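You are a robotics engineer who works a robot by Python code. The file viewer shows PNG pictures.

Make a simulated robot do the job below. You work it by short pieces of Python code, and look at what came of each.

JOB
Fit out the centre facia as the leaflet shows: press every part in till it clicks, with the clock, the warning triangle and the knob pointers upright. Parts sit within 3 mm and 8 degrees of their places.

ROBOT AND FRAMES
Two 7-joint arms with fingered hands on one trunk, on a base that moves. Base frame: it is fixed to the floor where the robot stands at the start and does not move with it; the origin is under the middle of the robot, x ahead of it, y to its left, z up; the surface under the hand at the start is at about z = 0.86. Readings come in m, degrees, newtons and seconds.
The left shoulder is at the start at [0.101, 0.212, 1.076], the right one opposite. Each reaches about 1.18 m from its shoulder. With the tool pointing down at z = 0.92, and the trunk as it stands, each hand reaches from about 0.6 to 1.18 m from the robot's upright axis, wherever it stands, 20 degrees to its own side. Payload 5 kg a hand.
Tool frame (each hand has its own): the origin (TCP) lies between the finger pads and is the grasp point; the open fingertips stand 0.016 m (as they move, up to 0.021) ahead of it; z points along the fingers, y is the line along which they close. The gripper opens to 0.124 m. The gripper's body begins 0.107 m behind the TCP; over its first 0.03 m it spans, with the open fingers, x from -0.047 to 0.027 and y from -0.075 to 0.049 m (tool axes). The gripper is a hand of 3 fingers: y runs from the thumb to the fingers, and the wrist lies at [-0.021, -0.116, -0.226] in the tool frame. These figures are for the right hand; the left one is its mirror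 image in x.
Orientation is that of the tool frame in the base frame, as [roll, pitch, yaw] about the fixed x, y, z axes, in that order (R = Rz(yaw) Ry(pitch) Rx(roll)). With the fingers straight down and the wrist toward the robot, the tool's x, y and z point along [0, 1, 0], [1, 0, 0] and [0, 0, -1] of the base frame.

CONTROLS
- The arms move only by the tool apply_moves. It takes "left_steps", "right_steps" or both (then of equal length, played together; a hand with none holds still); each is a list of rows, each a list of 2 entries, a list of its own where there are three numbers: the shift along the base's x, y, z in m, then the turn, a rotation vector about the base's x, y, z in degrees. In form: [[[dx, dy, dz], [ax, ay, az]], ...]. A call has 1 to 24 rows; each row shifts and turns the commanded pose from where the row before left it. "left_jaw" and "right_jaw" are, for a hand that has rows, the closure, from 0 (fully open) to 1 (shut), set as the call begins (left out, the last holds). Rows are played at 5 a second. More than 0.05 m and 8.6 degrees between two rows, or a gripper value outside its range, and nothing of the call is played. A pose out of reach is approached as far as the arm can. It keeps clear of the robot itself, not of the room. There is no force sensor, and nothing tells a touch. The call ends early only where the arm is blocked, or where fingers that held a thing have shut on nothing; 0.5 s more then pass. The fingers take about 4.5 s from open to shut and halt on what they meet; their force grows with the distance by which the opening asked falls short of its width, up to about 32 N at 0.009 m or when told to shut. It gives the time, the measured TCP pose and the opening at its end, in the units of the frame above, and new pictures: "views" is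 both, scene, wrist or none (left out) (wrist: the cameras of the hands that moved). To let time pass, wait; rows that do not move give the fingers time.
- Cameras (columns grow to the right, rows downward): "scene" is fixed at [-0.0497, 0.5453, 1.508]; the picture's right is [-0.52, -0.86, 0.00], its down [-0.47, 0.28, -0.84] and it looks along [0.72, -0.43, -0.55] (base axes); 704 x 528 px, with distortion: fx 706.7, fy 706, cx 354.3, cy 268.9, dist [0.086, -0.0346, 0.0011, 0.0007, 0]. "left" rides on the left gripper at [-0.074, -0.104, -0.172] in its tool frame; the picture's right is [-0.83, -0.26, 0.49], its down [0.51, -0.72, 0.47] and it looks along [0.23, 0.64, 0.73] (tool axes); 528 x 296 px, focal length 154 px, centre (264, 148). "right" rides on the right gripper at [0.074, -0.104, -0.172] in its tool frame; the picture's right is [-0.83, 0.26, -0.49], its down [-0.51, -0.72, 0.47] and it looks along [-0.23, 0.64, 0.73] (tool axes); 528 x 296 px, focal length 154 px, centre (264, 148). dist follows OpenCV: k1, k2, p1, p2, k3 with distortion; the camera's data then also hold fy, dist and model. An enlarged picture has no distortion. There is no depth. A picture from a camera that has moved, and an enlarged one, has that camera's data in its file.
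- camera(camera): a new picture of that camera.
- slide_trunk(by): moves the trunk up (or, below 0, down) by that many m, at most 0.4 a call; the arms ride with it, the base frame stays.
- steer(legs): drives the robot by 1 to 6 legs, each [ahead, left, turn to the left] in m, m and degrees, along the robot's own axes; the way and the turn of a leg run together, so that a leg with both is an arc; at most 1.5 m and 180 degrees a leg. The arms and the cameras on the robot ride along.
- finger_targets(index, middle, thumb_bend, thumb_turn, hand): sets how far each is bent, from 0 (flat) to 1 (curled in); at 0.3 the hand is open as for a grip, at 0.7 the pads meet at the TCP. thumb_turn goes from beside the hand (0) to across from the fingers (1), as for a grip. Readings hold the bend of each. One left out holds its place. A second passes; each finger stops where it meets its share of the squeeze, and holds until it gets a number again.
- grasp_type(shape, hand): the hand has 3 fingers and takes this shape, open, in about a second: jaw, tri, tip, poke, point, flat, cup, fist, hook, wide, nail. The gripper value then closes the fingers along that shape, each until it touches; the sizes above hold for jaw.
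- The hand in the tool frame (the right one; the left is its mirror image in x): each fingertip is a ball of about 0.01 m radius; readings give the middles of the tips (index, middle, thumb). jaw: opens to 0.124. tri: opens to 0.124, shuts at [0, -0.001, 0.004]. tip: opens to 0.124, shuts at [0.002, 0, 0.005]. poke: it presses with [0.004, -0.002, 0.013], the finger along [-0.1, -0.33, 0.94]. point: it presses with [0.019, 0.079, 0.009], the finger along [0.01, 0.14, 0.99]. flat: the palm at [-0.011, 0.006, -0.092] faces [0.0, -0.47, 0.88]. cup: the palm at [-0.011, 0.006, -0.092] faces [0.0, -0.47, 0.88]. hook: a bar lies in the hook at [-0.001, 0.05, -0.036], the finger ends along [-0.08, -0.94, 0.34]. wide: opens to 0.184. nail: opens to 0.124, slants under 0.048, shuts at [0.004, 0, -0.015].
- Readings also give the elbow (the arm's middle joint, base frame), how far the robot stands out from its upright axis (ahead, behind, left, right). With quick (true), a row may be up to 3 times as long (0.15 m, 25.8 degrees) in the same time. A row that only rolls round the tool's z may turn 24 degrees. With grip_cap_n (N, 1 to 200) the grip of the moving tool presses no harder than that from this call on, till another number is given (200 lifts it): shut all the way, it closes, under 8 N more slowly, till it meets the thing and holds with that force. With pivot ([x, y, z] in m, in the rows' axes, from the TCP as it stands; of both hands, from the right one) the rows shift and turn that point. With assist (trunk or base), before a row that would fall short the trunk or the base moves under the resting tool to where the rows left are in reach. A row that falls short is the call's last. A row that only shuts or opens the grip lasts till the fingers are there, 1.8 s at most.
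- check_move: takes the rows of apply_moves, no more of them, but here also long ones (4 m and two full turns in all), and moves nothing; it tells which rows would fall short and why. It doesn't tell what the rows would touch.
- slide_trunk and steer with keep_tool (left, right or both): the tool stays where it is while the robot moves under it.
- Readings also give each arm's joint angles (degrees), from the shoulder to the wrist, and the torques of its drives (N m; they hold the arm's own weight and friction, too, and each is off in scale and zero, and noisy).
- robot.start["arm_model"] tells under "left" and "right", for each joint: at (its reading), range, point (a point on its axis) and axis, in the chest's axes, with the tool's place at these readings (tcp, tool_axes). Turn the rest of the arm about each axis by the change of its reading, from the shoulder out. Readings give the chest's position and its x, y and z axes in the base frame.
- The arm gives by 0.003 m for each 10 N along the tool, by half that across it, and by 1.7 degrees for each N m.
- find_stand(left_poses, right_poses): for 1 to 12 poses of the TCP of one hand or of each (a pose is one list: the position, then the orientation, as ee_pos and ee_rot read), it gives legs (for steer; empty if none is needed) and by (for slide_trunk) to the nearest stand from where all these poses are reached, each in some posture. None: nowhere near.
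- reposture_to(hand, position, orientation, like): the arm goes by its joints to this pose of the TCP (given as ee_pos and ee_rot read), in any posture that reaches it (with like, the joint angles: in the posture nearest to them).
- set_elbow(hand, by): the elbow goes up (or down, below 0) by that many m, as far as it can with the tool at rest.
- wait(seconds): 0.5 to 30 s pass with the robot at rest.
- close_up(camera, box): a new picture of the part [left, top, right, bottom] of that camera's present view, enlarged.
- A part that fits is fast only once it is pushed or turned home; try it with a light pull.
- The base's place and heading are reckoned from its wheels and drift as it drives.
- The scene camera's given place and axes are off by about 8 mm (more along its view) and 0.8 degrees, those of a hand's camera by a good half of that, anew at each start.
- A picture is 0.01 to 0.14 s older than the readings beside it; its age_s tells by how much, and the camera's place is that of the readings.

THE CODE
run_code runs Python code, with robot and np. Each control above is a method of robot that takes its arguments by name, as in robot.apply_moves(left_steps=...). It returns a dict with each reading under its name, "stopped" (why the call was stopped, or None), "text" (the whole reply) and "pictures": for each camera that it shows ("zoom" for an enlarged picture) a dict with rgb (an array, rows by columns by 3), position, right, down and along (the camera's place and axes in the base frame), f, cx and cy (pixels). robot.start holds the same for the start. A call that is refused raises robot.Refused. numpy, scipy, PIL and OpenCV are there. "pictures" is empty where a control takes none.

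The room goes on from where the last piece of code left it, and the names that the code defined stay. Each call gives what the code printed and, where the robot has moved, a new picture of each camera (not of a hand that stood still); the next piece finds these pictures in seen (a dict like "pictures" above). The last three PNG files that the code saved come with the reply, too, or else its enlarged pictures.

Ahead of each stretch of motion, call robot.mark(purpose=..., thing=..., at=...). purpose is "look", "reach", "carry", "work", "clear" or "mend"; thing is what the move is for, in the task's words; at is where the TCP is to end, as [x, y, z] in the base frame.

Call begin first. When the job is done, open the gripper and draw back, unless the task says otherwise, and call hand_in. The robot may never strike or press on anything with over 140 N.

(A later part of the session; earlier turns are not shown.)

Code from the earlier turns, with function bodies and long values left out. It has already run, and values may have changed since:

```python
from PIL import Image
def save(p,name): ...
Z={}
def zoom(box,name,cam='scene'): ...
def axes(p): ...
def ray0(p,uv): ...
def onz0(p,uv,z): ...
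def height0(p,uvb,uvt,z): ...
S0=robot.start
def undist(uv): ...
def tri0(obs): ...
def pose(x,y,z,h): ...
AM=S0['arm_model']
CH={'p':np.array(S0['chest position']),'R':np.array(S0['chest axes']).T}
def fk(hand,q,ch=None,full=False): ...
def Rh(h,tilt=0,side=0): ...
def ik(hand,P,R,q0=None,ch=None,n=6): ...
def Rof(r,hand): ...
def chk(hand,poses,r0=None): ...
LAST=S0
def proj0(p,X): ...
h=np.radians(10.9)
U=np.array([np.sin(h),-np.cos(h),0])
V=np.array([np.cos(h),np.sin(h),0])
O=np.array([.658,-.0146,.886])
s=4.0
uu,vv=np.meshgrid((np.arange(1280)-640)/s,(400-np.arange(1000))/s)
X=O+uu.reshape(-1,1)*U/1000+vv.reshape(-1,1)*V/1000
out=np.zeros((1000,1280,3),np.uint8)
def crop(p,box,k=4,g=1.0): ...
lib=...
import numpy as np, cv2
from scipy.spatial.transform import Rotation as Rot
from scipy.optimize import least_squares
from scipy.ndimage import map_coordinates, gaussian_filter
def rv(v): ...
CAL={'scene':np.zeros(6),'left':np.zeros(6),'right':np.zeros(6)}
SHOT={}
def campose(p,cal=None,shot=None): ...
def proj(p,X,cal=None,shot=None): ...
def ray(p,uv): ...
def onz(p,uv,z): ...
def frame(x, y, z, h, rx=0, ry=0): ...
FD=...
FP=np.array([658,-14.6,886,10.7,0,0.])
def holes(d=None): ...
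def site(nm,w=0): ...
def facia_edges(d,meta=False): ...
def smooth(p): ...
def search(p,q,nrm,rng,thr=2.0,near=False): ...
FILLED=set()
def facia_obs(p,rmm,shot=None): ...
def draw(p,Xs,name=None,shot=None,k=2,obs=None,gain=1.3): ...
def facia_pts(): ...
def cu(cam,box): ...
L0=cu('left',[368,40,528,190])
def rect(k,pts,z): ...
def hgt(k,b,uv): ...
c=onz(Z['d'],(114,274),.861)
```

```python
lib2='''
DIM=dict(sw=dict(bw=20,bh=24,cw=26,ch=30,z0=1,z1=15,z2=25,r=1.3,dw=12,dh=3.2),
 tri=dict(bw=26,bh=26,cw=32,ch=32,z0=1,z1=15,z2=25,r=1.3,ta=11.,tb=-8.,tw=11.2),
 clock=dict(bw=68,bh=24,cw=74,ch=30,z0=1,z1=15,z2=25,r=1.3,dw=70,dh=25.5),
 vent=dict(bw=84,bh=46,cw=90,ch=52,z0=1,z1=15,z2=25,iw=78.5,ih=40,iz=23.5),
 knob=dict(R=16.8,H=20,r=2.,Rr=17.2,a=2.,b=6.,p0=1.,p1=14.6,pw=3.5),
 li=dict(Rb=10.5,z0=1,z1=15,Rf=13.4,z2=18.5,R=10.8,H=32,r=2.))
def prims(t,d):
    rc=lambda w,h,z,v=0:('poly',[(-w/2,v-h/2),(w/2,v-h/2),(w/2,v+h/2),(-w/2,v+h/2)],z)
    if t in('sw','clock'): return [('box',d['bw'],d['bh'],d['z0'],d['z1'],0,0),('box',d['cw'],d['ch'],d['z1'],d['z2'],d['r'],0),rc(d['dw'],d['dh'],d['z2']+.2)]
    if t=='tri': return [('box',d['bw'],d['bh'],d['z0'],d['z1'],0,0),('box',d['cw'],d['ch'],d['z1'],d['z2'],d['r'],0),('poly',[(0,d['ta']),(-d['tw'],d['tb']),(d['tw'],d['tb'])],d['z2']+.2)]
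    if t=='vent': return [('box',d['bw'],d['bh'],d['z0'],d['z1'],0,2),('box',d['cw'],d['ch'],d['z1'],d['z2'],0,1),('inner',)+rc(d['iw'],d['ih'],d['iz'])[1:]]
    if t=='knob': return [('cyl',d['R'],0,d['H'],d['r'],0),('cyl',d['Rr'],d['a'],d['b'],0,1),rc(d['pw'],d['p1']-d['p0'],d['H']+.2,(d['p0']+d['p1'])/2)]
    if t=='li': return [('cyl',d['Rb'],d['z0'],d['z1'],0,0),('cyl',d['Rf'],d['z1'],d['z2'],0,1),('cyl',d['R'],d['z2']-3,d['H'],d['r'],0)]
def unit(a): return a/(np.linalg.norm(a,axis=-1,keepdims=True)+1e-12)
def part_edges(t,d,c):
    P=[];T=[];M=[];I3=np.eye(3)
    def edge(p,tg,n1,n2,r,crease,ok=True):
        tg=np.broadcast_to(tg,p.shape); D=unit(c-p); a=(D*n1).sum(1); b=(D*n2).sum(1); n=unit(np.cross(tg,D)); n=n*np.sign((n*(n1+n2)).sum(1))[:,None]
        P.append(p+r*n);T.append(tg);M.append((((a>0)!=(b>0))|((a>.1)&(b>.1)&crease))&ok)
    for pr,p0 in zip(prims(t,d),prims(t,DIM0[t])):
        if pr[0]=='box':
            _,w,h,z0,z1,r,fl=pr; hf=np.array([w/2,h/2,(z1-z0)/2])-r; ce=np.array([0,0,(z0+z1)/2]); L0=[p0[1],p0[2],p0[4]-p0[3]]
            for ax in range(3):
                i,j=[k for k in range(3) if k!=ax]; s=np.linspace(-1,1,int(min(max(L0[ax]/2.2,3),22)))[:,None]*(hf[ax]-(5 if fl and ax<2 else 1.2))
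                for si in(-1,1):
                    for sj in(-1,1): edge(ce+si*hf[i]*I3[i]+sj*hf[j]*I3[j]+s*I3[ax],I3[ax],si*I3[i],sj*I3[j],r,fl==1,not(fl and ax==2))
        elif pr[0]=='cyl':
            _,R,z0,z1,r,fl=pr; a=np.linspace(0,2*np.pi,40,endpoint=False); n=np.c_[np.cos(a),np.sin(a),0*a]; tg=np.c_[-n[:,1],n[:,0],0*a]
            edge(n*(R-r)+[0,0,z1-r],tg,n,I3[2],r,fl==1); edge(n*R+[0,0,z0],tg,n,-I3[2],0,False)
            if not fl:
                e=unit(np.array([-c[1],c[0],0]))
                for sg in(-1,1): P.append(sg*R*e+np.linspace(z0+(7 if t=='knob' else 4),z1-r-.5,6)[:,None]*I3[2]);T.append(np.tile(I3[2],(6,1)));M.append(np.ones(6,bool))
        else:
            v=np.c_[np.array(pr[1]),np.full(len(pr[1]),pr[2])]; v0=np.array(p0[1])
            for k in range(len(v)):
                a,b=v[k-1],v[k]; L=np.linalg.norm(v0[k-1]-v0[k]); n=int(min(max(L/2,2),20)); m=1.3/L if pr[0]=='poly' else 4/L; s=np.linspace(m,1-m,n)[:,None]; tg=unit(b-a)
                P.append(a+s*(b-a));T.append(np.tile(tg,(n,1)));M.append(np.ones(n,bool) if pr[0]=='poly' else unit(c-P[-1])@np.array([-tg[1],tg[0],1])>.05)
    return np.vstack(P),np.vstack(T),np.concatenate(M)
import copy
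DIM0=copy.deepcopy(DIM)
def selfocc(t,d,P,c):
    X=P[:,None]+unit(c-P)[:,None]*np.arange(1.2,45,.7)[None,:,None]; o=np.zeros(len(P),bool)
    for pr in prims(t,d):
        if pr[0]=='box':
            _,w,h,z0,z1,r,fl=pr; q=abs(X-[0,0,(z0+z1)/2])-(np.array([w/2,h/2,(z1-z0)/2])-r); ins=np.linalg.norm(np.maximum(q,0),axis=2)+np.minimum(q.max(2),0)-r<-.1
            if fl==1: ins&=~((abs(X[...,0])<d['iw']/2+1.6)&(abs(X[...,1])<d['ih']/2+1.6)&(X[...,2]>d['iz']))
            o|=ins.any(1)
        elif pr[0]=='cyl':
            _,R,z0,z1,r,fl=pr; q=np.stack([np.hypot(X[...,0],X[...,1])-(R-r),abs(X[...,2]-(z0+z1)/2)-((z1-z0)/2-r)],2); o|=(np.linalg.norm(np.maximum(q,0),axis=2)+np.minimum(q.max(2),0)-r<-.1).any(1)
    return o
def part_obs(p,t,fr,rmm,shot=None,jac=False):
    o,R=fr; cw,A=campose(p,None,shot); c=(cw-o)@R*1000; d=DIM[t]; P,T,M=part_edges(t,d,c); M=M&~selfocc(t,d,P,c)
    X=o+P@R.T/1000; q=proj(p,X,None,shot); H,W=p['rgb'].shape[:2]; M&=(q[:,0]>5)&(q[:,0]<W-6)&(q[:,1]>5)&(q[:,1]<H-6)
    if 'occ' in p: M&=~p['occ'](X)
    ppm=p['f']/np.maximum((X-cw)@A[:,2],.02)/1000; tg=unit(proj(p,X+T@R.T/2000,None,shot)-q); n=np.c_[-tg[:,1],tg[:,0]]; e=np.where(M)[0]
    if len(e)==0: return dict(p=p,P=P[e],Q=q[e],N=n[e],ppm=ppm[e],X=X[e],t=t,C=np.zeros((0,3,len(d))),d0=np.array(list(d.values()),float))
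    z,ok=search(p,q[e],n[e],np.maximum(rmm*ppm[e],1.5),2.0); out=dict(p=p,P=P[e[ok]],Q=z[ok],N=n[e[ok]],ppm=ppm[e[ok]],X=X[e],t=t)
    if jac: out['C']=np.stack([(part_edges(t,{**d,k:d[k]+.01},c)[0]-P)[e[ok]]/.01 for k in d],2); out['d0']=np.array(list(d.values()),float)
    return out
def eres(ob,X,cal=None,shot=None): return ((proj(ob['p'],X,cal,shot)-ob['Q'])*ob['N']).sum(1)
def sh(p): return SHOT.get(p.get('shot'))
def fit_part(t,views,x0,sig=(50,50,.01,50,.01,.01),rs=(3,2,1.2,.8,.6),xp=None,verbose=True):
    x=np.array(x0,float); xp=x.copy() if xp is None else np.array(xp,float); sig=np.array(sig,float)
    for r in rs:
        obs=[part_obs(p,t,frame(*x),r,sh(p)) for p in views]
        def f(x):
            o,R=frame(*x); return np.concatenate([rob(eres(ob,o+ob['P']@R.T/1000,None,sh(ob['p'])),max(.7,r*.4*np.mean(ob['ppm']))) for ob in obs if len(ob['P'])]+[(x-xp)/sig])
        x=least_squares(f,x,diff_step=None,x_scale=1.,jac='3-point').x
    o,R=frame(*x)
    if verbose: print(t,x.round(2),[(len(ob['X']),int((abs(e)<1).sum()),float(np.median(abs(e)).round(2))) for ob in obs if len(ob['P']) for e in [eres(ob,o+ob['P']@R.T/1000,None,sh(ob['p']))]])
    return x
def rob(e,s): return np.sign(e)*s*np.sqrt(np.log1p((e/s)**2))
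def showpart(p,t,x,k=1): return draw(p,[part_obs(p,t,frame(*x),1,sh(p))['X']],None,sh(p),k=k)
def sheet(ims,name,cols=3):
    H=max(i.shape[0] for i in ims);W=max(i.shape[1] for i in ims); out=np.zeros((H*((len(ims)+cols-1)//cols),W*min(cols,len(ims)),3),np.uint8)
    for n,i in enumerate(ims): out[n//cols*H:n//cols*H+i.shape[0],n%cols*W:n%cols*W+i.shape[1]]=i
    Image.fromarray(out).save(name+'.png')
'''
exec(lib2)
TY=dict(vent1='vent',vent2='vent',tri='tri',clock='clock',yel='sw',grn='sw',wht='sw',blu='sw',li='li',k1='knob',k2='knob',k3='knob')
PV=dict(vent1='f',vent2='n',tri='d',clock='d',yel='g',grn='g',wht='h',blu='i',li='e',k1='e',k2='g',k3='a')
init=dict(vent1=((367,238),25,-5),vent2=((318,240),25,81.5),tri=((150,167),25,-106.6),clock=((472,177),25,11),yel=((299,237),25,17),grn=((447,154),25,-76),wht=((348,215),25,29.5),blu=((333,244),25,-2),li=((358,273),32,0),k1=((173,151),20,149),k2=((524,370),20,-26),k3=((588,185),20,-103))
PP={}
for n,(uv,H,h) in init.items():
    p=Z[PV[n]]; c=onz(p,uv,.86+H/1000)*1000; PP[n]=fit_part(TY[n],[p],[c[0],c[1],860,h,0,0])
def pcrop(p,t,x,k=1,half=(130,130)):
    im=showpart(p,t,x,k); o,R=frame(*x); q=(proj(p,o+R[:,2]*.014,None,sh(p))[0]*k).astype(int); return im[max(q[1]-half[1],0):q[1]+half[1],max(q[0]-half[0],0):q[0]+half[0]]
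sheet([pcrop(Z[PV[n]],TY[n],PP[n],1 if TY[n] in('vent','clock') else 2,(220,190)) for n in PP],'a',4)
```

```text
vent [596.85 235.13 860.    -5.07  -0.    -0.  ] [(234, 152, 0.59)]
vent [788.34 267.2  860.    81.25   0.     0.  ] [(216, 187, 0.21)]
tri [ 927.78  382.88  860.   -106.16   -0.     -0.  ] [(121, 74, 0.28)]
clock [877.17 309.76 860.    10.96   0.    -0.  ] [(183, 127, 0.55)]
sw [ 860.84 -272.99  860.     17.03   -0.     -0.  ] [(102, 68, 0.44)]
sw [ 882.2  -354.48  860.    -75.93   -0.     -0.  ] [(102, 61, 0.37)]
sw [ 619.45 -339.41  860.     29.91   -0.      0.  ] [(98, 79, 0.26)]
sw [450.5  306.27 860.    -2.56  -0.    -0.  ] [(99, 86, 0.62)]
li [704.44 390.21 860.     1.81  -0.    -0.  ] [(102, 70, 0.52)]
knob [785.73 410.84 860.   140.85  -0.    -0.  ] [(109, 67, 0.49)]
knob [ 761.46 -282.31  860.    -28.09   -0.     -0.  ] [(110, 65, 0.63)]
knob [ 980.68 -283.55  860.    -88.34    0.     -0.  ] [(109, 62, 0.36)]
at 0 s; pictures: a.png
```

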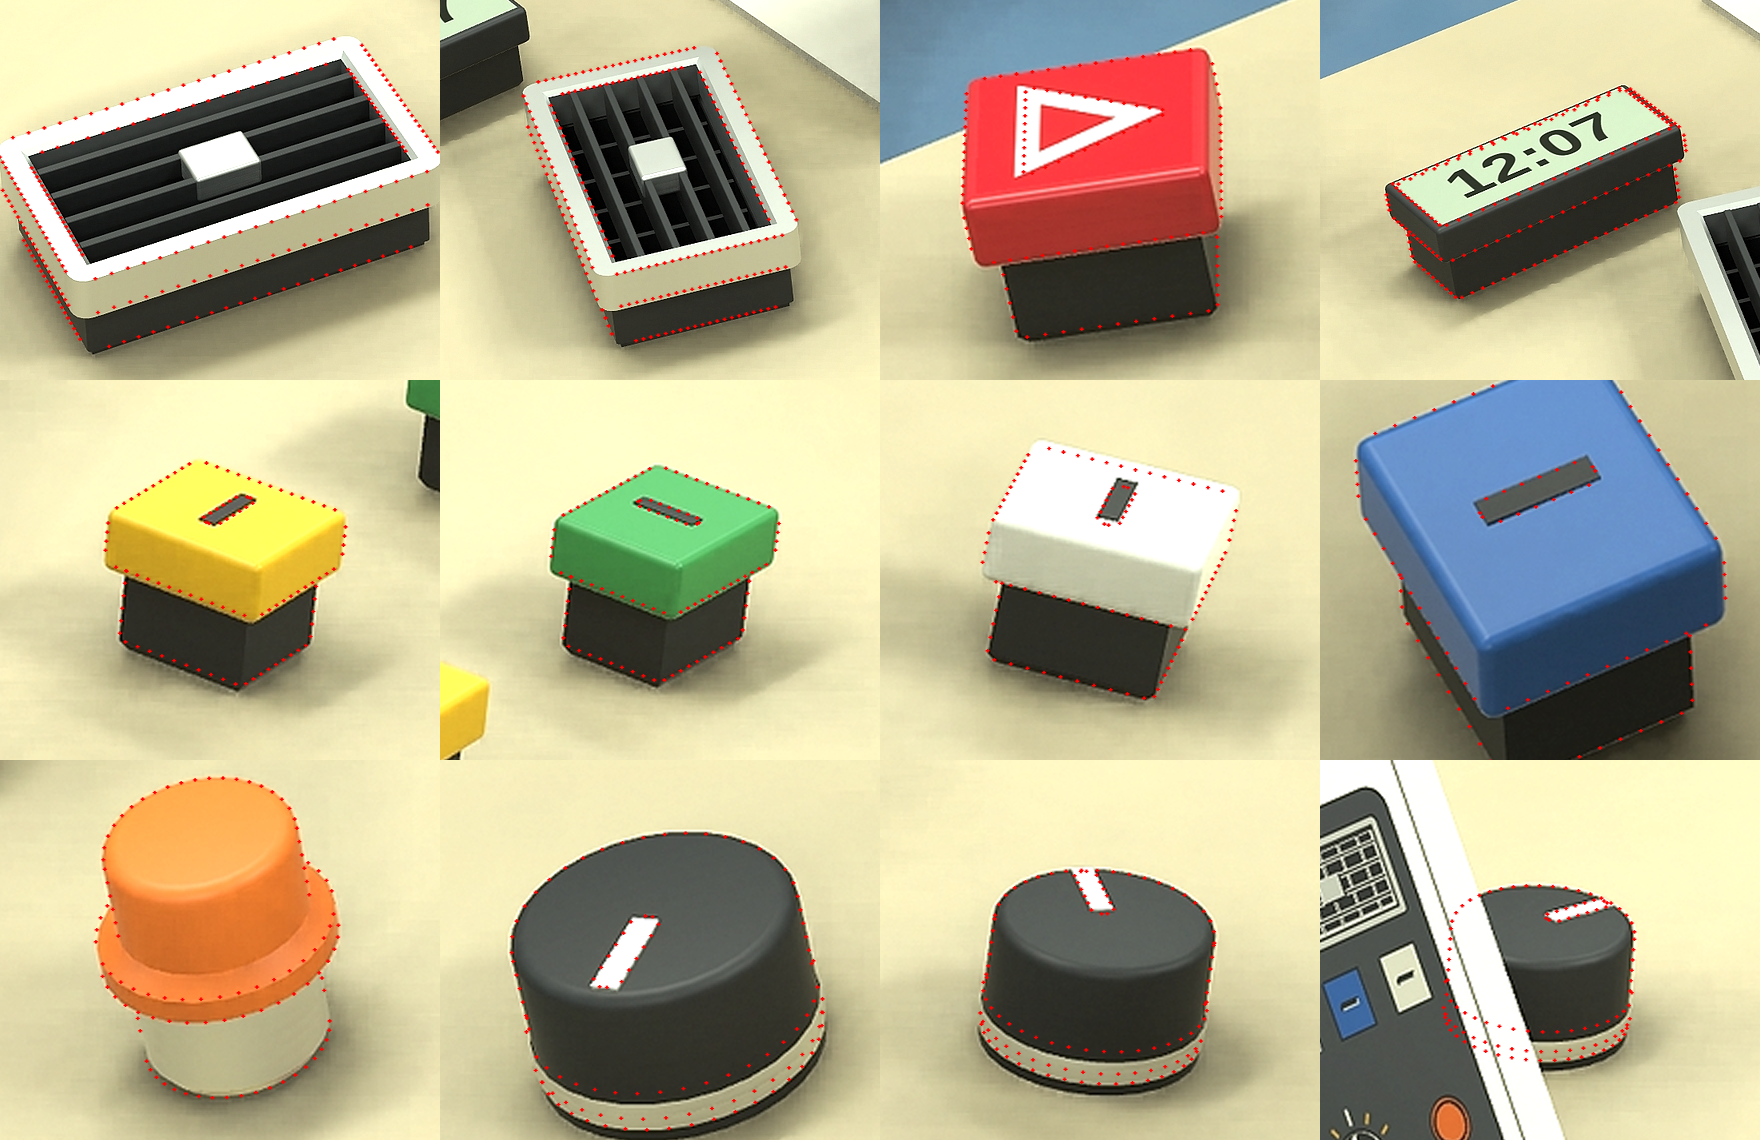

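```python
lib3='''
ZT=860.
VIEWS=[]
NOW={}
def snap(cam):
    p=robot.camera(camera=cam)['pictures'][cam]; p['cam']=cam
    if cam!='scene':
        p['shot']=len(SHOT); SHOT[p['shot']]=np.zeros(6)
    NOW[cam]=p; return p
def handocc(r,hand):
    T=np.array(r[hand+'_ee_pos']);R=Rof(r,hand); tips=np.array(r[hand+'_fingertips']); m=np.array([1 if hand=='right' else -1,1,1]); S=[]
    for i,tp in enumerate(tips):
        if i<2: b=np.array([(.02,-.02)[i],.03,-.095])*m; mid=(tp+b)/2+[0,.022,0]
        else: b=np.array([0,-.045,-.115])*m; mid=(tp+b)/2+[0,-.018,0]
        for s in np.linspace(0,1,8): S+=[(tp+(mid-tp)*s,.0125+.004*s),(mid+(b-mid)*s,.017+.004*s)]
    S+=[(np.array([-.005,.0-.1*s,-.11-.1*s])*m,.04) for s in np.linspace(0,1,6)]
    return [(T+R@c,rr) for c,rr in S]
def armocc(r,hand):
    pts=fk(hand,r[hand+'_joint angles'],{'p':np.array(r['chest position']),'R':np.array(r['chest axes']).T},True)[2]
    return [(a+(b-a)*s,rr) for a,b,rr in[(pts[1],pts[3],.06),(pts[3],pts[4],.055),(pts[4],pts[5],.055)] for s in np.linspace(0,1,12)]
def mkocc(p,r):
    S=handocc(r,'left')+handocc(r,'right')+sum([armocc(r,h) for h in('left','right') if h!=p['cam']],[]); C=np.array([s[0] for s in S]); rad=np.array([s[1] for s in S])
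    def occ(X):
        o=campose(p)[0]; D=X-o; L=np.linalg.norm(D,axis=1); D=D/L[:,None]; t=np.clip(D@(C-o).T,0,L[:,None]); return (np.linalg.norm(o+t[...,None]*D[:,None]-C,axis=2)<rad).any(1)
    return occ
def look(cam,X,half=.05,r=None):
    w=NOW[cam]; o,A=campose(w); z=(X-o)@A[:,2]; H,W=w['rgb'].shape[:2]
    if z<.03: return None
    q=proj(w,X)[0]
    if cam=='scene': n=(q-[w['cx'],w['cy']])/w['f']; r2=n@n; q=n*(1+.086*r2-.0346*r2*r2)*w['f']+[w['cx'],w['cy']]
    if not(2<q[0]<W-2 and 2<q[1]<H-2): return None
    hh=min(max(half*w['f']/z,H/12),H/2); hw=hh*W/H; q=np.clip(q,[hw,hh],[W-hw,H-hh])
    p=cu(cam,[q[0]-hw,q[1]-hh,q[0]+hw,q[1]+hh]); p['shot']=w.get('shot'); p['occ']=mkocc(p,r or LAST); return p
def pc(n): o,R=frame(*PP[n]); return o+R[:,2]*.015
SSIG=np.array([.3,.3,.3,.06,.06,.06])
def BA(rmm,ties=(),dims=True,views=None,verbose=True):
    global ZT,FP
    views=VIEWS if views is None else views; obs=[]
    for p,n in views:
        r=rmm if p['cam']!='scene' else min(rmm,1.0)
        if n=='F':
            FILLED.clear(); FILLED.update(p.get('filled',())); ob=facia_obs(p,r,sh(p))
        else: ob=part_obs(p,TY[n],frame(*PP[n]),r,sh(p),jac=True)
        ob['n']=n
        if len(ob['Q'])>3: obs.append(ob)
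    shots=sorted({p['shot'] for p,n in views if p.get('shot') is not None}); blocks=[]
    for c in CAL: blocks.append((('cal',c),CAL[c],np.zeros(6),np.array([8,8,12,.8,.8,.8]) if c=='scene' else np.array([3,3,4,.35,.35,.35])))
    blocks+=[(('ZT',),[ZT],[860],[4]),(('FP',),FP[:4],FP[:4],[100]*4)]+[(('sh',s),SHOT[s],np.zeros(6),SSIG) for s in shots]+[(('pp',n),PP[n][[0,1,3]],PP[n][[0,1,3]],[100]*3) for n in PP]
    if dims:
        blocks+=[(('FD',),list(FD.values()),list(FD0.values()),[.1 if k=='tz' else .3 if k in('c','cd') else 5 for k in FD])]+[(('dim',t),list(DIM[t].values()),list(DIM0[t].values()),[.15 if k=='z0' else .5 if k=='r' else 3 for k in DIM[t]]) for t in DIM]
    idx={};k=0
    for b in blocks: idx[b[0]]=slice(k,k+len(b[1]));k+=len(b[1])
    x=np.concatenate([np.array(b[1],float) for b in blocks]);xp=np.concatenate([np.array(b[2],float) for b in blocks]);sg=np.concatenate([np.array(b[3],float) for b in blocks])
    F0=facia_edges(FD); fd0=np.array(list(FD.values())); FC=np.stack([facia_edges({**FD,k:FD[k]+1})-F0 for k in FD],2)
    def place(x,n):
        if n=='F': return frame(*x[idx['FP',]])
        a=x[idx['pp',n]]; return frame(a[0],a[1],x[idx['ZT',]][0],a[2])
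    def cams(x,p): return {p['cam']:x[idx['cal',p['cam']]]},(x[idx['sh',p['shot']]] if ('sh',p.get('shot')) in idx else None)
    def r_ob(x,ob):
        n=ob['n']; o,R=place(x,n)
        if 'tie' in ob: return (proj(ob['p'],o+R@np.array(ob['tie'])/1000,*cams(x,ob['p']))[0]-ob['uv'])
        if n=='F': P=F0[ob['I']]+(FC[ob['I']]@(x[idx['FD',]]-fd0) if dims else 0)
        else: P=ob['P']+(ob['C']@(x[idx['dim',ob['t']]]-ob['d0']) if dims else 0)
        return eres(ob,o+P@R.T/1000,*cams(x,ob['p']))
    obs+=[dict(p=p,n=n,tie=P,uv=np.array(uv)) for p,n,P,uv in ties]
    for it in range(8):
        Hs=np.diag(1/sg**2); g=(x-xp)/sg**2
        for ob in obs:
            keys=[('cal',ob['p']['cam']),('sh',ob['p'].get('shot'))]+([('FP',),('FD',)] if ob['n']=='F' else [('ZT',),('pp',ob['n']),('dim',TY[ob['n']])])
            cols=np.concatenate([np.arange(len(x))[idx[k]] for k in keys if k in idx]); e=r_ob(x,ob); J=np.zeros((len(e),len(cols)))
            for j,c in enumerate(cols): y=x.copy(); y[c]+=1e-3; J[:,j]=(r_ob(y,ob)-e)/1e-3
            s=.7 if rmm<1.3 else 2.
            w=np.ones(2) if 'tie' in ob else 1/(1+(e/s)**2)**2/1.5**2
            Hs[np.ix_(cols,cols)]+=J.T@(J*w[:,None]); g[cols]+=J.T@(w*e); ob['e']=e
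        dx=-np.linalg.solve(Hs,g); x+=dx
        if abs(dx).max()<.01: break
    sd=np.sqrt(np.diag(np.linalg.inv(Hs)))
    for k,s in idx.items():
        v=x[s].copy()
        if k[0]=='cal': CAL[k[1]]=v
        elif k[0]=='ZT': ZT=v[0]
        elif k[0]=='FP': FP[:4]=v
        elif k[0]=='sh': SHOT[k[1]]=v
        elif k[0]=='pp': PP[k[1]]=np.array([v[0],v[1],ZT,v[2],0,0])
        elif k[0]=='FD': FD.update(zip(list(FD),map(float,v)))
        elif k[0]=='dim': DIM[k[1]].update(zip(list(DIM[k[1]]),map(float,v)))
        if verbose and k[0] in('cal','ZT','FP'): print(k,v.round(2),'+-',sd[s].round(2))
    if verbose: print(' '.join('%s%s:%s:%d:%.2f'%(ob['p']['cam'][0],'' if ob['p'].get('shot') is None else ob['p']['shot'],ob['n'],len(ob['e']),np.median(abs(ob['e']))) for ob in obs[-(verbose if verbose>1 else 99):]))
    return obs
FD0=dict(FD)
'''
exec(lib3)
DIM['tri'].update(bw=25.5,bh=25.5,cw=31.5,ch=31.5,tb=-9,ta=10); DIM['vent'].update(bw=83.4,bh=45.4,cw=89.6,ch=51.6); DIM['knob'].update(H=21.,a=2,b=6)
DIM0=copy.deepcopy(DIM)
for n in('k1','k2','k3','tri'): PP[n]=fit_part(TY[n],[Z[PV[n]]],PP[n],verbose=False)
VIEWS+= [(Z[k],'F') for k in 'jklm']+[(Z[PV[n]],n) for n in PP]
BA(1.0,verbose=False);BA(.7)
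hv=holes()
def cor(nm,su,sv): u,v,w,h=holes()[nm]; return (u+su*w/2,v+sv*h/2,0)
ties=[(Z['o'],'F',cor('ventL',-1,1),(132,169.5)),(Z['o'],'F',cor('ventR',1,-1),(406,270.5)),(Z['o'],'F',cor('ventL',-1,-1),(84,247)),(Z['o'],'F',cor('ventR',1,1),(418,210)),
(L0,'vent1',(0,0,25),(329.5,280)),(L0,'vent2',(0,0,25),(192.5,182)),(L0,'tri',(0,0,25),(87.5,165)),(L0,'k1',(0,0,21),(110.5,230.5)),(L0,'li',(0,0,32),(146.5,262)),(L0,'F',cor('ventL',-1,-1),(389.5,183.5)),(L0,'F',cor('ventL',1,1),(402,124))]
BA(.7,ties)
print({k:round(v,2) for k,v in FD.items()})
for t in DIM: print(t,{k:round(v,2) for k,v in DIM[t].items()})
new=[]
for cam in('left','right'):
    snap(cam)
    for n in PP:
        p=look(cam,pc(n),.05)
        if p is not None and not p['occ'](pc(n)[None])[0]: new.append((p,n))
    for s in('ventL','ventR'):
        p=look(cam,site(s),.07)
        if p is not None: new.append((p,'F'))
def showv(p,n,k=1): return draw(p,[facia_pts()],None,sh(p),k=k) if n=='F' else showpart(p,TY[n],PP[n],k)
print([(i,p['cam'],n) for i,(p,n) in enumerate(new)])
sheet([showv(p,n) for p,n in new],'a',4)
```

```text
('cal', 'scene') [ 0.05 -0.81 -1.15 -0.11 -0.16  0.26] +- [ 7.74  6.4  10.13  0.04  0.6   0.4 ]
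('cal', 'left') [0. 0. 0. 0. 0. 0.] +- [3.   3.   4.   0.35 0.35 0.35]
('cal', 'right') [0. 0. 0. 0. 0. 0.] +- [3.   3.   4.   0.35 0.35 0.35]
('ZT',) [859.76] +- [3.79]
('FP',) [659.62 -12.12 883.88  10.37] +- [15.3  14.1  10.97  0.72]
s:F:271:0.03 s:F:380:0.04 s:F:130:0.10 s:F:164:0.06 s:vent1:234:0.05 s:vent2:215:0.04 s:tri:122:0.07 s:clock:184:0.07 s:yel:97:0.10 s:grn:102:0.10 s:wht:98:0.15 s:blu:99:0.13 s:li:102:0.12 s:k1:97:0.10 s:k2:77:0.11 s:k3:63:0.15
('cal', 'scene') [10.6  -3.11  2.06 -0.11  0.27  0.55] +- [4.29 2.45 4.44 0.04 0.21 0.14]
('cal', 'left') [-2.06 -0.76 -1.75  0.36  0.39 -0.42] +- [2.64 2.56 3.01 0.27 0.25 0.25]
('cal', 'right') [-0.1  -0.72 -1.34 -0.03  0.    0.08] +- [2.52 2.53 3.16 0.31 0.3  0.27]
('ZT',) [854.24] +- [2.6]
('FP',) [652.69 -29.64 883.91   9.84] +- [3.26 3.17 2.59 0.24]
s:F:271:0.03 s:F:380:0.04 s:F:130:0.10 s:F:164:0.06 s:vent1:234:0.05 s:vent2:215:0.05 s:tri:122:0.05 s:clock:184:0.07 s:yel:93:0.09 s:grn:94:0.08 s:wht:95:0.14 s:blu:99:0.11 s:li:102:0.17 s:k1:97:0.10 s:k2:77:0.11 s:k3:59:0.13 r:F:2:0.19 r:F:2:0.68 r:F:2:0.13 r:F:2:0.72 l:vent1:2:0.50 l:vent2:2:0.83 l:tri:2:0.73 l:k1:2:0.49 l:li:2:0.70 l:F:2:1.73 l:F:2:2.39
{'vu': 80.26, 'vv': 56.15, 'vw': 87.47, 'vh': 49.31, 'tw': 29.26, 'th': 29.23, 'cw': 71.38, 'sh': 27.26, 'sw': 23.25, 's2': 66.21, 's1': 108.36, 'p1': -95.28, 'pd': 67.23, 'pv': -76.15, 'lu': 104.34, 'ld': 24.12, 'W': 135.46, 'T': 96.25, 'B': -124.36, 'c': 1.22, 'cd': 1.22, 'tr': 23.85, 'tl': 25.21, 'tz': 0.22, 'dep': 18.0}
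sw {'bw': 20.21, 'bh': 24.11, 'cw': 26.01, 'ch': 30.0, 'z0': 1.0, 'z1': 14.35, 'z2': 25.4, 'r': 1.28, 'dw': 12.42, 'dh': 3.42}
tri {'bw': 27.53, 'bh': 25.99, 'cw': 31.78, 'ch': 32.04, 'z0': 0.98, 'z1': 14.63, 'z2': 25.88, 'r': 1.29, 'ta': 10.36, 'tb': -9.11, 'tw': 11.47}
clock {'bw': 67.93, 'bh': 25.04, 'cw': 74.14, 'ch': 28.63, 'z0': 1.0, 'z1': 14.14, 'z2': 25.89, 'r': 1.39, 'dw': 70.45, 'dh': 26.04}
vent {'bw': 83.73, 'bh': 45.34, 'cw': 90.53, 'ch': 52.36, 'z0': 0.96, 'z1': 15.27, 'z2': 26.39, 'iw': 78.32, 'ih': 40.08, 'iz': 25.18}
knob {'R': 17.06, 'H': 20.49, 'r': 2.16, 'Rr': 17.23, 'a': 1.94, 'b': 6.01, 'p0': -0.25, 'p1': 15.48, 'pw': 3.51}
li {'Rb': 10.06, 'z0': 1.01, 'z1': 15.3, 'Rf': 13.52, 'z2': 18.35, 'R': 10.97, 'H': 32.46, 'r': 1.99}
[(0, 'left', 'vent1'), (1, 'left', 'vent2'), (2, 'left', 'tri'), (3, 'left', 'clock'), (4, 'left', 'blu'), (5, 'left', 'li'), (6, 'left', 'k1'), (7, 'left', 'k3'), (8, 'left', 'F'), (9, 'left', 'F'), (10, 'right', 'vent2'), (11, 'right', 'tri'), (12, 'right', 'clock'), (13, 'right', 'k2'), (14, 'right', 'F'), (15, 'right', 'F')]
at 0 s; pictures: none, as the robot has not moved
```

```python
VIEWS+=[v for i,v in enumerate(new) if i!=7]
BA(2,verbose=False);BA(1.2,verbose=False);BA(.8)
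for t in DIM: print(t,{k:round(v,2) for k,v in DIM[t].items()})
for n in PP: print(n,PP[n].round(1))
sheet([showv(p,n) for i,(p,n) in enumerate(new) if i!=7],'a',3)
```

```text
('cal', 'scene') [ 3.46 -3.83  3.67 -0.08  0.39  0.57] +- [3.43 2.18 4.61 0.03 0.18 0.12]
('cal', 'left') [-0.05 -2.4  -2.26  0.27 -0.18 -0.11] +- [2.3  2.22 2.53 0.14 0.14 0.17]
('cal', 'right') [-2.31 -0.06 -1.5   0.41 -0.06  0.32] +- [2.45 2.25 2.5  0.16 0.15 0.17]
('ZT',) [856.59] +- [2.84]
('FP',) [654.87 -24.99 885.76   9.78] +- [2.63 2.54 2.75 0.21]
s:F:271:0.06 s:F:380:0.05 s:F:130:0.11 s:F:164:0.09 s:vent1:234:0.17 s:vent2:215:0.14 s:tri:122:0.13 s:clock:184:0.06 s:yel:102:0.08 s:grn:102:0.08 s:wht:98:0.14 s:blu:99:0.14 s:li:54:0.36 s:k1:107:0.31 s:k2:97:0.17 s:k3:66:0.17 l0:vent1:230:0.18 l0:vent2:86:0.23 l0:tri:32:1.14 l0:clock:104:0.56 l0:blu:83:0.36 l0:li:54:0.59 l0:k1:98:0.75 l0:F:98:0.43 l0:F:24:0.21 r1:vent2:98:0.94 r1:tri:61:0.33 r1:clock:101:0.37 r1:k2:42:1.12 r1:F:227:0.12 r1:F:195:0.08
sw {'bw': 19.96, 'bh': 24.15, 'cw': 25.9, 'ch': 29.9, 'z0': 1.02, 'z1': 15.3, 'z2': 26.35, 'r': 1.34, 'dw': 12.36, 'dh': 3.35}
tri {'bw': 27.15, 'bh': 25.84, 'cw': 30.76, 'ch': 31.78, 'z0': 0.98, 'z1': 14.49, 'z2': 25.87, 'r': 1.0, 'ta': 10.32, 'tb': -9.05, 'tw': 11.42}
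clock {'bw': 67.74, 'bh': 25.3, 'cw': 73.95, 'ch': 28.53, 'z0': 0.94, 'z1': 13.85, 'z2': 25.6, 'r': 1.42, 'dw': 70.25, 'dh': 25.94}
vent {'bw': 83.3, 'bh': 45.48, 'cw': 90.17, 'ch': 52.42, 'z0': 1.01, 'z1': 15.31, 'z2': 26.38, 'iw': 79.35, 'ih': 40.05, 'iz': 24.83}
knob {'R': 17.01, 'H': 20.37, 'r': 2.04, 'Rr': 17.28, 'a': 0.81, 'b': 4.88, 'p0': 1.03, 'p1': 15.64, 'pw': 3.51}
li {'Rb': 10.19, 'z0': 1.0, 'z1': 14.29, 'Rf': 14.1, 'z2': 17.65, 'R': 11.3, 'H': 32.21, 'r': 2.04}
vent1 [599.6 223.8 856.6  -5.9   0.    0. ]
vent2 [792.4 253.7 856.6  80.6   0.    0. ]
tri [ 936.2  368.1  856.6 -107.3    0.     0. ]
clock [884.8 295.2 856.6  10.    0.    0. ]
yel [ 856.1 -286.6  856.6   15.7    0.     0. ]
grn [ 876.1 -368.   856.6  -76.8    0.     0. ]
wht [ 613.9 -351.   856.6   29.1    0.     0. ]
blu [453.5 296.8 856.6  -3.1   0.    0. ]
li [711.4 377.9 856.6 -27.1   0.    0. ]
k1 [793.2 397.8 856.6 137.6   0.    0. ]
k2 [ 757.5 -295.8  856.6  -29.     0.     0. ]
k3 [ 977.5 -299.5  856.6  -90.4    0.     0. ]
at 0 s; pictures: a.png
```

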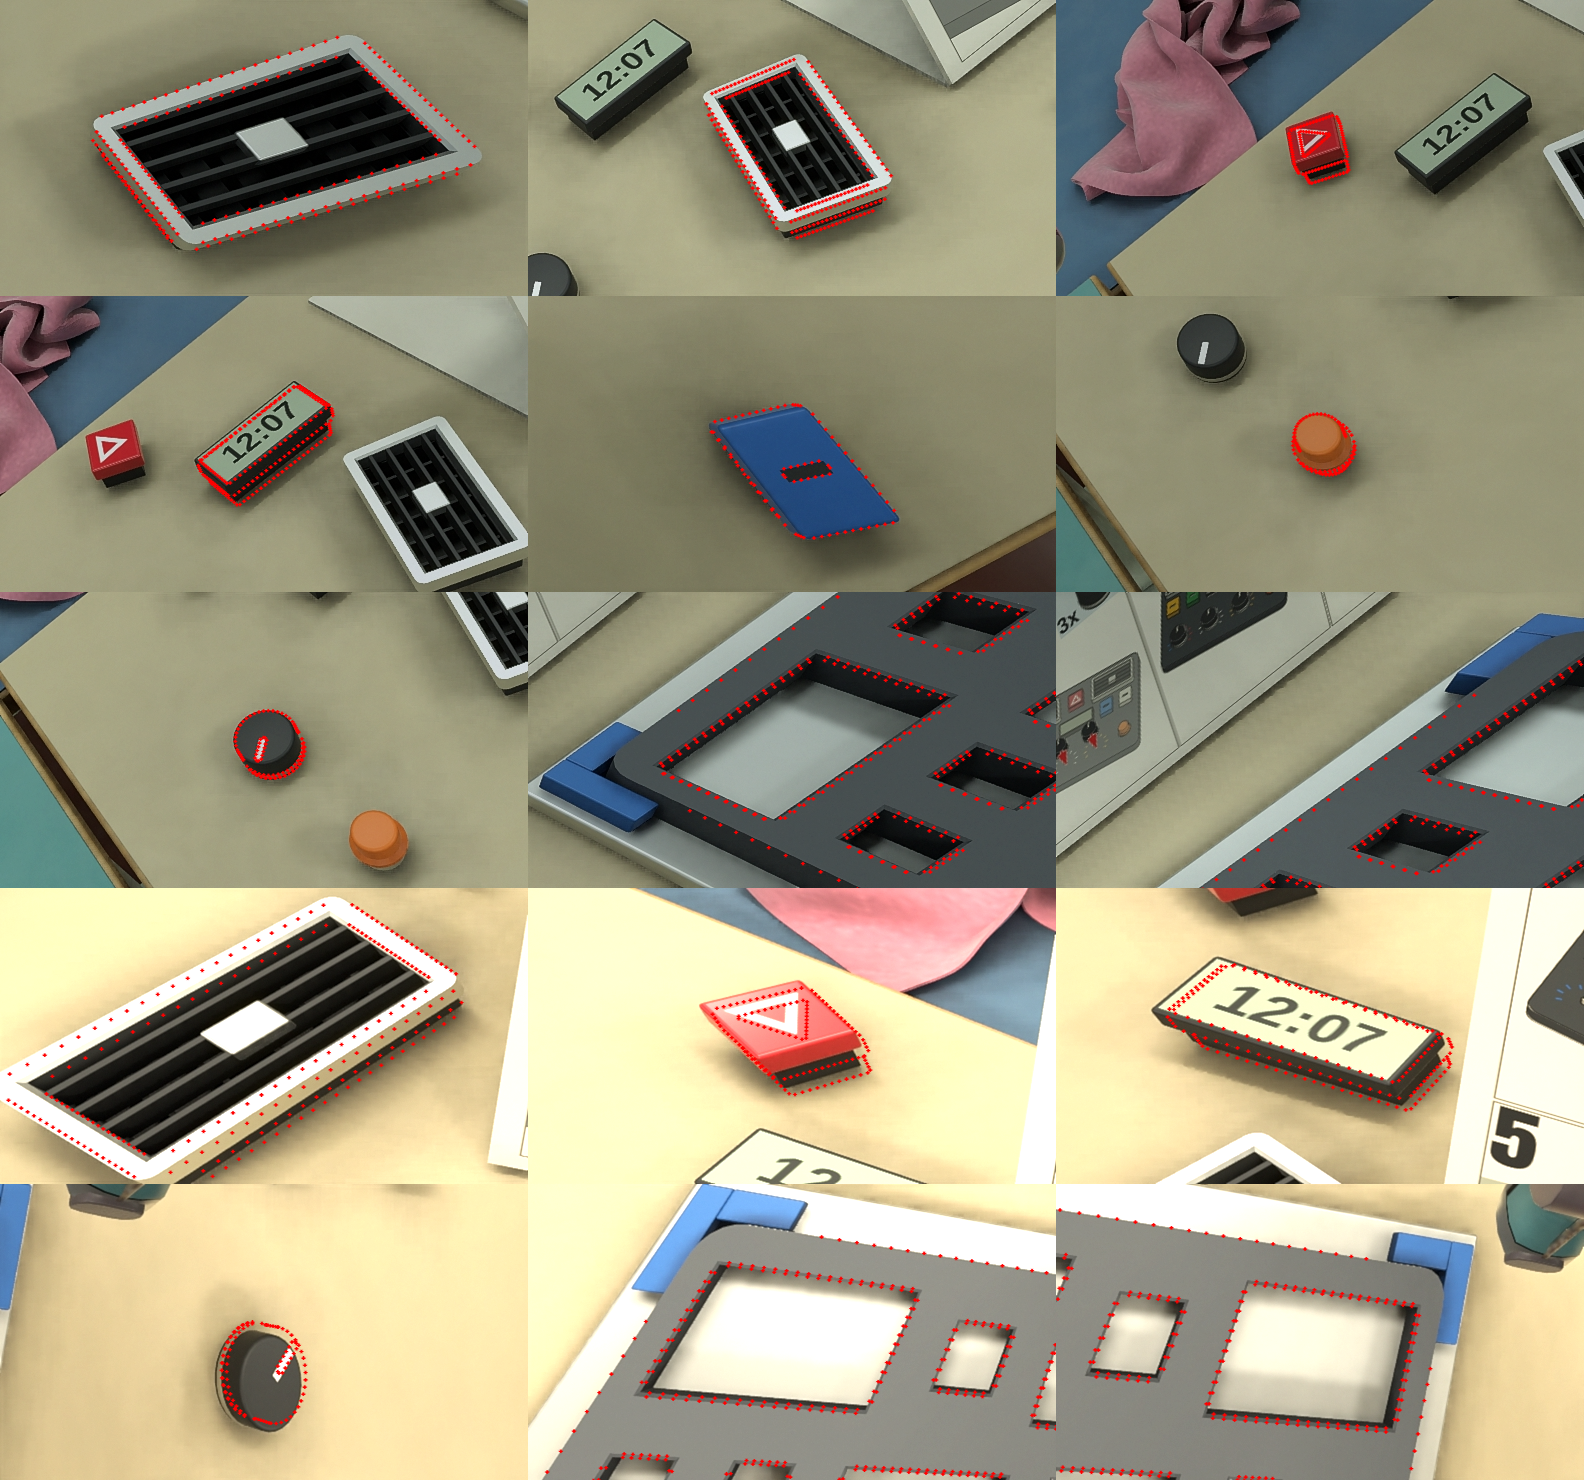

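```python
lib4='''
def coarse_pts(p,X,Tw,rmm):
    s=sh(p); q=proj(p,X,None,s); tg=unit(proj(p,X+Tw/2000,None,s)-q); n=np.c_[-tg[:,1],tg[:,0]]; o,A=campose(p,None,s); ppm=p['f']/((X.mean(0)-o)@A[:,2])/1000
    g=gaussian_filter(p['rgb'].astype(np.float32),(1.2,1.2,0)); gy,gx=np.gradient(g,axis=(0,1)); R=int(rmm*ppm)+2; H,W=g.shape[:2]
    gx=np.pad(gx,((2*R,2*R),(2*R,2*R),(0,0)));gy=np.pad(gy,((2*R,2*R),(2*R,2*R),(0,0))); S=np.zeros((2*R+1,2*R+1))
    for (x,y),nn in zip(q.round().astype(int),n):
        if -R<=x<W+R and -R<=y<H+R:
            sl=(slice(y+R,y+3*R+1),slice(x+R,x+3*R+1)); a=np.linalg.norm(gx[sl]*nn[0]+gy[sl]*nn[1],axis=2); b=np.linalg.norm(-gx[sl]*nn[1]+gy[sl]*nn[0],axis=2); S+=np.sqrt(np.maximum(a-1.5*b,0))
    j,i=np.unravel_index(S.argmax(),S.shape); return np.array([i-R,j-R]),ppm
def coarse_part(p,t,fr,rmm):
    o,R=fr; c=(campose(p,None,sh(p))[0]-o)@R*1000; P,T,M=part_edges(t,DIM[t],c); M=M&~selfocc(t,DIM[t],P,c); X=o+P@R.T/1000
    if 'occ' in p: M&=~p['occ'](X)
    return coarse_pts(p,X[M],T[M]@R.T,rmm)
def tie(p,n,rmm=12):
    if n=='F':
        P,T,N,K,NM=facia_edges(FD,True); o,R=frame(*FP); X=o+P@R.T/1000; q=proj(p,X,None,sh(p)); H,W=p['rgb'].shape[:2]; M=(K>0)&(K<3)&(q[:,0]>0)&(q[:,0]<W)&(q[:,1]>0)&(q[:,1]<H)&~np.isin(NM,list(p.get('filled',())))
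        if 'occ' in p: M&=~p['occ'](X)
        d,ppm=coarse_pts(p,X[M],T[M]@R.T,rmm); c=P[M].mean(0)
    else:
        o,R=frame(*PP[n]); d,ppm=coarse_part(p,TY[n],(o,R),rmm); c=np.array([0,0,20.])
    print(p['cam'],n,(d/ppm).round(1),end='; ')
    return (p,n,c,proj(p,o+R@c/1000,None,sh(p))[0]+d)
'''
exec(lib4)
DIM['sw'].update(bw=20,bh=24,cw=26,ch=30,z1=15,z2=26); DIM['tri'].update(bw=26,bh=26,cw=32,ch=32,z1=15,z2=26,r=1.3,ta=11,tb=-8.5); DIM['clock'].update(bw=68,bh=24,cw=74,ch=30,z1=15,z2=26); DIM['vent'].update(z1=15,z2=26,iw=78.3,ih=40,iz=24.8)
DIM['knob'].update(H=20.5,a=1.9,b=6,p0=1); DIM['li'].update(Rb=10.3,z1=15,Rf=13.5,z2=18,R=11,H=32)
DIM0=copy.deepcopy(DIM)
for n in PP: PP[n]=fit_part(TY[n],[Z[PV[n]]],PP[n],rs=(1.2,.8),verbose=False)
T1=[tie(p,n) for p,n in VIEWS if p['cam']!='scene']
ob=BA(.8,T1,views=[v for v in VIEWS if v[0]['cam']=='scene'])
BA(1.5,verbose=False);BA(1.,verbose=False);BA(.8)
for t in DIM: print(t,{k:round(v,2) for k,v in DIM[t].items()})
for n in PP: print(n,PP[n].round(1))
```

```text
left vent1 [0.4 0. ]; left vent2 [-0.5 -1. ]; left tri [-2. -2.]; left clock [-1.2 -1.8]; left blu [0.3 0.7]; left li [-0.5 -0.5]; left k1 [-1.1  0.6]; left F [ 0.  -1.8]; left F [ 0.5 -2.4]; right vent2 [-2.8 -0.7]; right tri [-3.4 -3. ]; right clock [-2.8 -1.6]; right k2 [-2.3  3.7]; right F [0. 0.]; right F [0. 0.]; ('cal', 'scene') [ 4.78 -1.98 -0.39 -0.11  0.46  0.64] +- [3.56 2.26 3.43 0.03 0.19 0.12]
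('cal', 'left') [ 1.   -2.8  -2.54 -0.11  0.02  0.22] +- [2.3  2.35 2.54 0.18 0.16 0.18]
('cal', 'right') [-3.12 -0.94 -1.12 -0.11 -0.25  0.01] +- [2.35 2.34 2.56 0.22 0.21 0.18]
('ZT',) [857.36] +- [2.39]
('FP',) [650.68 -25.64 884.64   9.65] +- [2.83 2.4  2.42 0.21]
s:F:271:0.04 s:F:380:0.04 s:F:130:0.10 s:F:164:0.06 s:vent1:234:0.05 s:vent2:214:0.06 s:tri:124:0.06 s:clock:185:0.04 s:yel:104:0.08 s:grn:104:0.12 s:wht:100:0.19 s:blu:101:0.12 s:li:102:0.12 s:k1:91:0.16 s:k2:82:0.08 s:k3:66:0.17 l0:vent1:2:0.22 l0:vent2:2:0.31 l0:tri:2:0.53 l0:clock:2:0.13 l0:blu:2:0.17 l0:li:2:0.44 l0:k1:2:0.88 l0:F:2:0.06 l0:F:2:0.21 r1:vent2:2:0.21 r1:tri:2:0.37 r1:clock:2:0.20 r1:k2:2:0.24 r1:F:2:0.36 r1:F:2:0.53
('cal', 'scene') [ 6.37 -1.88 -2.04 -0.11  0.34  0.59] +- [3.42 2.14 4.62 0.02 0.18 0.12]
('cal', 'left') [-0.11 -3.24 -2.57 -0.21  0.03  0.18] +- [2.29 2.17 2.51 0.13 0.12 0.16]
('cal', 'right') [-3.05 -0.09 -0.76  0.01 -0.2   0.14] +- [2.44 2.21 2.48 0.13 0.13 0.17]
('ZT',) [856.83] +- [2.83]
('FP',) [651.33 -25.63 884.34   9.76] +- [2.56 2.51 2.75 0.21]
s:F:271:0.04 s:F:380:0.04 s:F:130:0.11 s:F:164:0.06 s:vent1:234:0.07 s:vent2:214:0.07 s:tri:124:0.09 s:clock:185:0.11 s:yel:104:0.11 s:grn:104:0.09 s:wht:99:0.11 s:blu:101:0.13 s:li:102:0.11 s:k1:110:0.14 s:k2:112:0.07 s:k3:80:0.13 l0:vent1:224:0.08 l0:vent2:211:0.09 l0:tri:119:0.08 l0:clock:175:0.12 l0:blu:85:0.18 l0:li:76:0.11 l0:k1:107:0.15 l0:F:202:0.07 l0:F:93:0.06 r1:vent2:207:0.24 r1:tri:119:0.06 r1:clock:180:0.13 r1:k2:105:0.22 r1:F:226:0.07 r1:F:193:0.06
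sw {'bw': 20.08, 'bh': 24.14, 'cw': 25.96, 'ch': 29.98, 'z0': 1.02, 'z1': 14.37, 'z2': 25.45, 'r': 1.36, 'dw': 12.34, 'dh': 3.28}
tri {'bw': 26.02, 'bh': 26.1, 'cw': 31.89, 'ch': 31.98, 'z0': 0.97, 'z1': 14.25, 'z2': 25.47, 'r': 1.37, 'ta': 10.43, 'tb': -9.09, 'tw': 11.56}
clock {'bw': 68.19, 'bh': 23.92, 'cw': 74.11, 'ch': 30.05, 'z0': 1.0, 'z1': 14.2, 'z2': 25.48, 'r': 1.34, 'dw': 70.4, 'dh': 26.15}
vent {'bw': 84.14, 'bh': 47.06, 'cw': 90.49, 'ch': 52.35, 'z0': 0.99, 'z1': 14.4, 'z2': 25.5, 'iw': 78.2, 'ih': 40.03, 'iz': 24.25}
knob {'R': 16.99, 'H': 21.5, 'r': 2.3, 'Rr': 17.13, 'a': 1.16, 'b': 5.23, 'p0': 1.87, 'p1': 15.23, 'pw': 3.51}
li {'Rb': 10.52, 'z0': 0.99, 'z1': 14.3, 'Rf': 13.49, 'z2': 17.34, 'R': 10.99, 'H': 31.46, 'r': 2.05}
vent1 [594.9 224.3 856.8  -5.9   0.    0. ]
vent2 [788.6 254.5 856.8  80.6   0.    0. ]
tri [ 932.   369.3  856.8 -107.1    0.     0. ]
clock [880.2 296.4 856.8  10.    0.    0. ]
yel [ 851.9 -286.8  856.8   15.7    0.     0. ]
grn [ 871.8 -368.1  856.8  -76.8    0.     0. ]
wht [ 609.2 -351.4  856.8   29.1    0.     0. ]
blu [448.7 297.5 856.8  -3.    0.    0. ]
li [707.4 378.9 856.8 -21.9   0.    0. ]
k1 [787.6 399.3 856.8 141.4   0.    0. ]
k2 [ 750.7 -293.6  856.8  -28.4    0.     0. ]
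k3 [ 970.5 -297.1  856.8  -91.4    0.     0. ]
at 0 s; pictures: none, as the robot has not moved
```

```python
def elbow_range(hand,P,R,dz):
    ch={'p':CH['p']+[0,0,dz],'R':CH['R']}; e,q=ik(hand,P,R,ch=ch,n=2)
    if e>1: return 'short %.0f'%e
    rg=np.array(AM[hand]['range']); out=[]
    for zt in (.6,1.5):
        def res(q):
            p,r,pts=fk(hand,q,ch,True); return np.r_[(p-P)*1000,np.degrees(Rot.from_matrix(r@R.T).as_rotvec())*3,(pts[3][2]-zt)*20]
        s=least_squares(res,np.clip(q,rg[:,0]+.01,rg[:,1]-.01),bounds=(rg[:,0],rg[:,1]),max_nfev=60); out.append(fk(hand,s.x,ch,True)[2][3][2])
    return '%.2f..%.2f'%tuple(out)
K=[('left','vent1',pc('vent1'),-6),('left','ventR',site('ventR'),10),('left','vent2',pc('vent2'),80.6),('left','ventL',site('ventL'),10),('left','tri',pc('tri'),-107),('left','blu',pc('blu'),-93),('left','s3',site('s3'),-80),('left','li',site('li'),-30),('left','k1',pc('k1'),70),('left','p1',site('p1'),-62),('right','s2',site('s2'),100),('right','s1',site('s1'),10),('right','wht',pc('wht'),29),('right','p3',site('p3'),91)]
for hand,nm,P,h in K: print(hand,nm,[elbow_range(hand,np.r_[P[:2],.94],Rh(h),dz) for dz in(0,.1,.18)])
p=cu('scene',[330,20,440,102]); save(p,'a.png')
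sheet([cu('left',[200,100,300,156])['rgb'],cu('left',[220,200,320,256])['rgb'],cu('right',[240,105,340,161])['rgb'],cu('right',[215,200,315,256])['rgb']],'b',2)
```

```text
left vent1 ['0.84..1.20', '0.81..1.32', '0.80..1.39']
left ventR ['0.98..1.39', '0.96..1.48', '0.86..1.50']
left vent2 ['1.17..1.36', '1.18..1.42', '1.18..1.45']
left ventL ['0.95..1.35', '0.92..1.47', '0.82..1.50']
left tri ['short 3', '1.13..1.20', 'short 2']
left blu ['0.80..1.39', '1.17..1.47', '0.88..1.25']
left s3 ['0.80..1.37', '0.82..1.45', '0.86..1.47']
left li ['0.86..1.38', '0.82..1.49', '0.82..1.50']
left k1 ['1.07..1.30', '1.07..1.38', '1.05..1.42']
left p1 ['0.78..1.29', '0.79..1.41', '0.81..1.46']
right s2 ['0.81..1.36', '0.84..1.42', '0.87..1.43']
right s1 ['0.92..1.38', '0.89..1.48', '0.82..1.50']
right wht ['0.78..1.11', '0.79..1.20', '0.82..1.28']
right p3 ['0.79..1.29', '0.82..1.42', '0.85..1.45']
at 0 s; pictures: a.png, b.png
```

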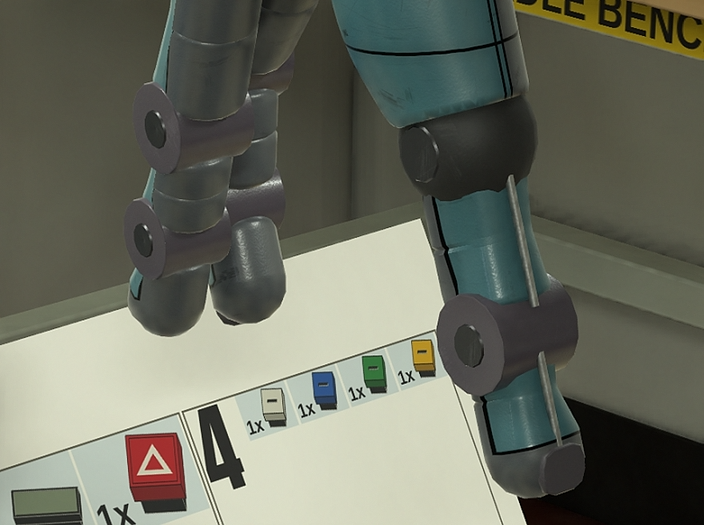

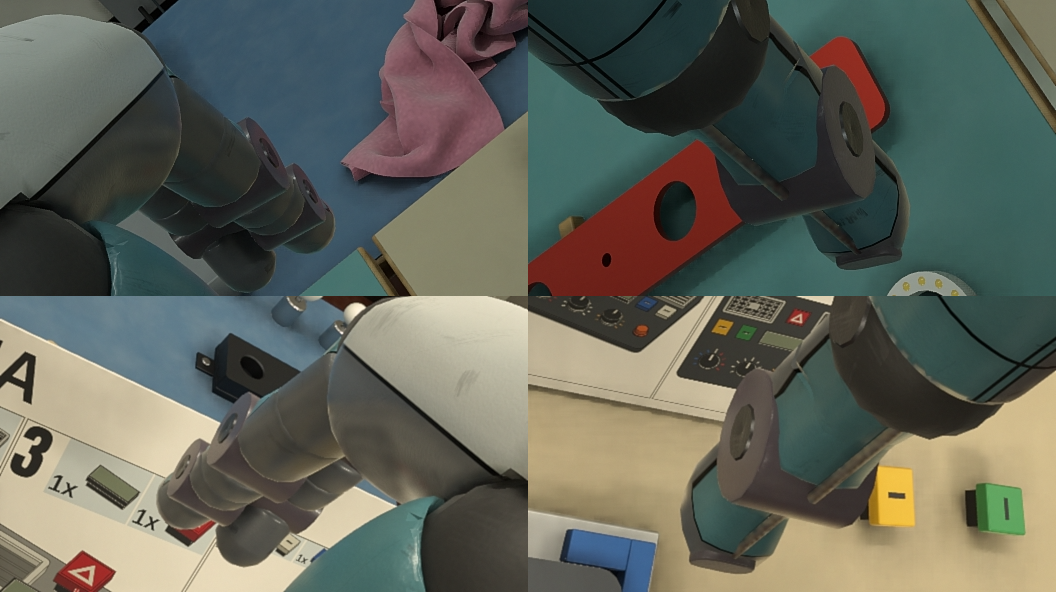

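```python
src=lib3[lib3.index('def BA('):lib3.index('FD0=dict')]
src=src.replace("        if n=='F': return frame(*x[idx['FP',]])","        if n=='W': return np.zeros(3),np.eye(3)\n        if n=='F': return frame(*x[idx['FP',]])").replace("TY[ob['n']])])","TY.get(ob['n']))])").replace("for p,n,P,uv in ties]","for p,n,P,uv in list(ties)+WT]").replace("w=np.ones(2) if 'tie' in ob","w=np.ones(2)/(9 if ob['n']=='W' else 1) if 'tie' in ob")
WT=[]; BAsrc=src; exec(src)
def tipfit(cam,hand,i,r):
    T=np.array(r[hand+'_ee_pos']);R=Rof(r,hand); C=T+R@np.array(r[hand+'_fingertips'][i]); p=look(cam,C,.02,r); o,A=campose(p,None,sh(p)); d=unit(C-o); e1=unit(R[:,2]-d*(d@R[:,2])); e2=np.cross(d,e1)
    a=np.radians(np.linspace(-85,85,30)); n=np.cos(a)[:,None]*e1+np.sin(a)[:,None]*e2; tw=np.cross(d,n); x=np.array([0,0,9.6])
    X=lambda x:C+(x[0]*e1+x[1]*e2+n*x[2])/1000
    for rr in(3,2,1):
        q=proj(p,X(x),None,sh(p)); tg=unit(proj(p,X(x)+tw/2000,None,sh(p))-q); nn=np.c_[-tg[:,1],tg[:,0]]; z,ok=search(p,q,nn,rr*p['f']/((C-o)@A[:,2])/1000,1.)
        x=least_squares(lambda x:np.r_[rob(((proj(p,X(x),None,sh(p))-z)*nn).sum(1)[ok],rr),(x[2]-9.6)/.3],x).x
    print(cam,hand,i,x.round(2)); im=draw(p,[X(x),C[None]],None,sh(p),k=1); q=proj(p,C)[0].astype(int)
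    return (p,'W',C*1000,proj(p,C+(x[0]*e1+x[1]*e2)/1000,None,sh(p))[0]),cv2.resize(im[max(q[1]-80,0):q[1]+80,q[0]-80:q[0]+80],None,fx=2,fy=2)
snap('scene')
tt=[tipfit(c,h,i,S0) for c,h in[('scene','right'),('right','right'),('left','left')] for i in(0,1)]
sheet([t[1] for t in tt],'a',3)
```

```text
scene right 0 [ 0.55 -1.43  8.88]
scene right 1 [ 3.25 -3.14  9.05]
right right 0 [ 1.17 -0.43  9.2 ]
right right 1 [-0.77 -0.04  9.49]
left left 0 [ 2.7  -2.57  9.39]
left left 1 [ 2.89 -2.37  9.31]
at 0 s; pictures: a.png
```

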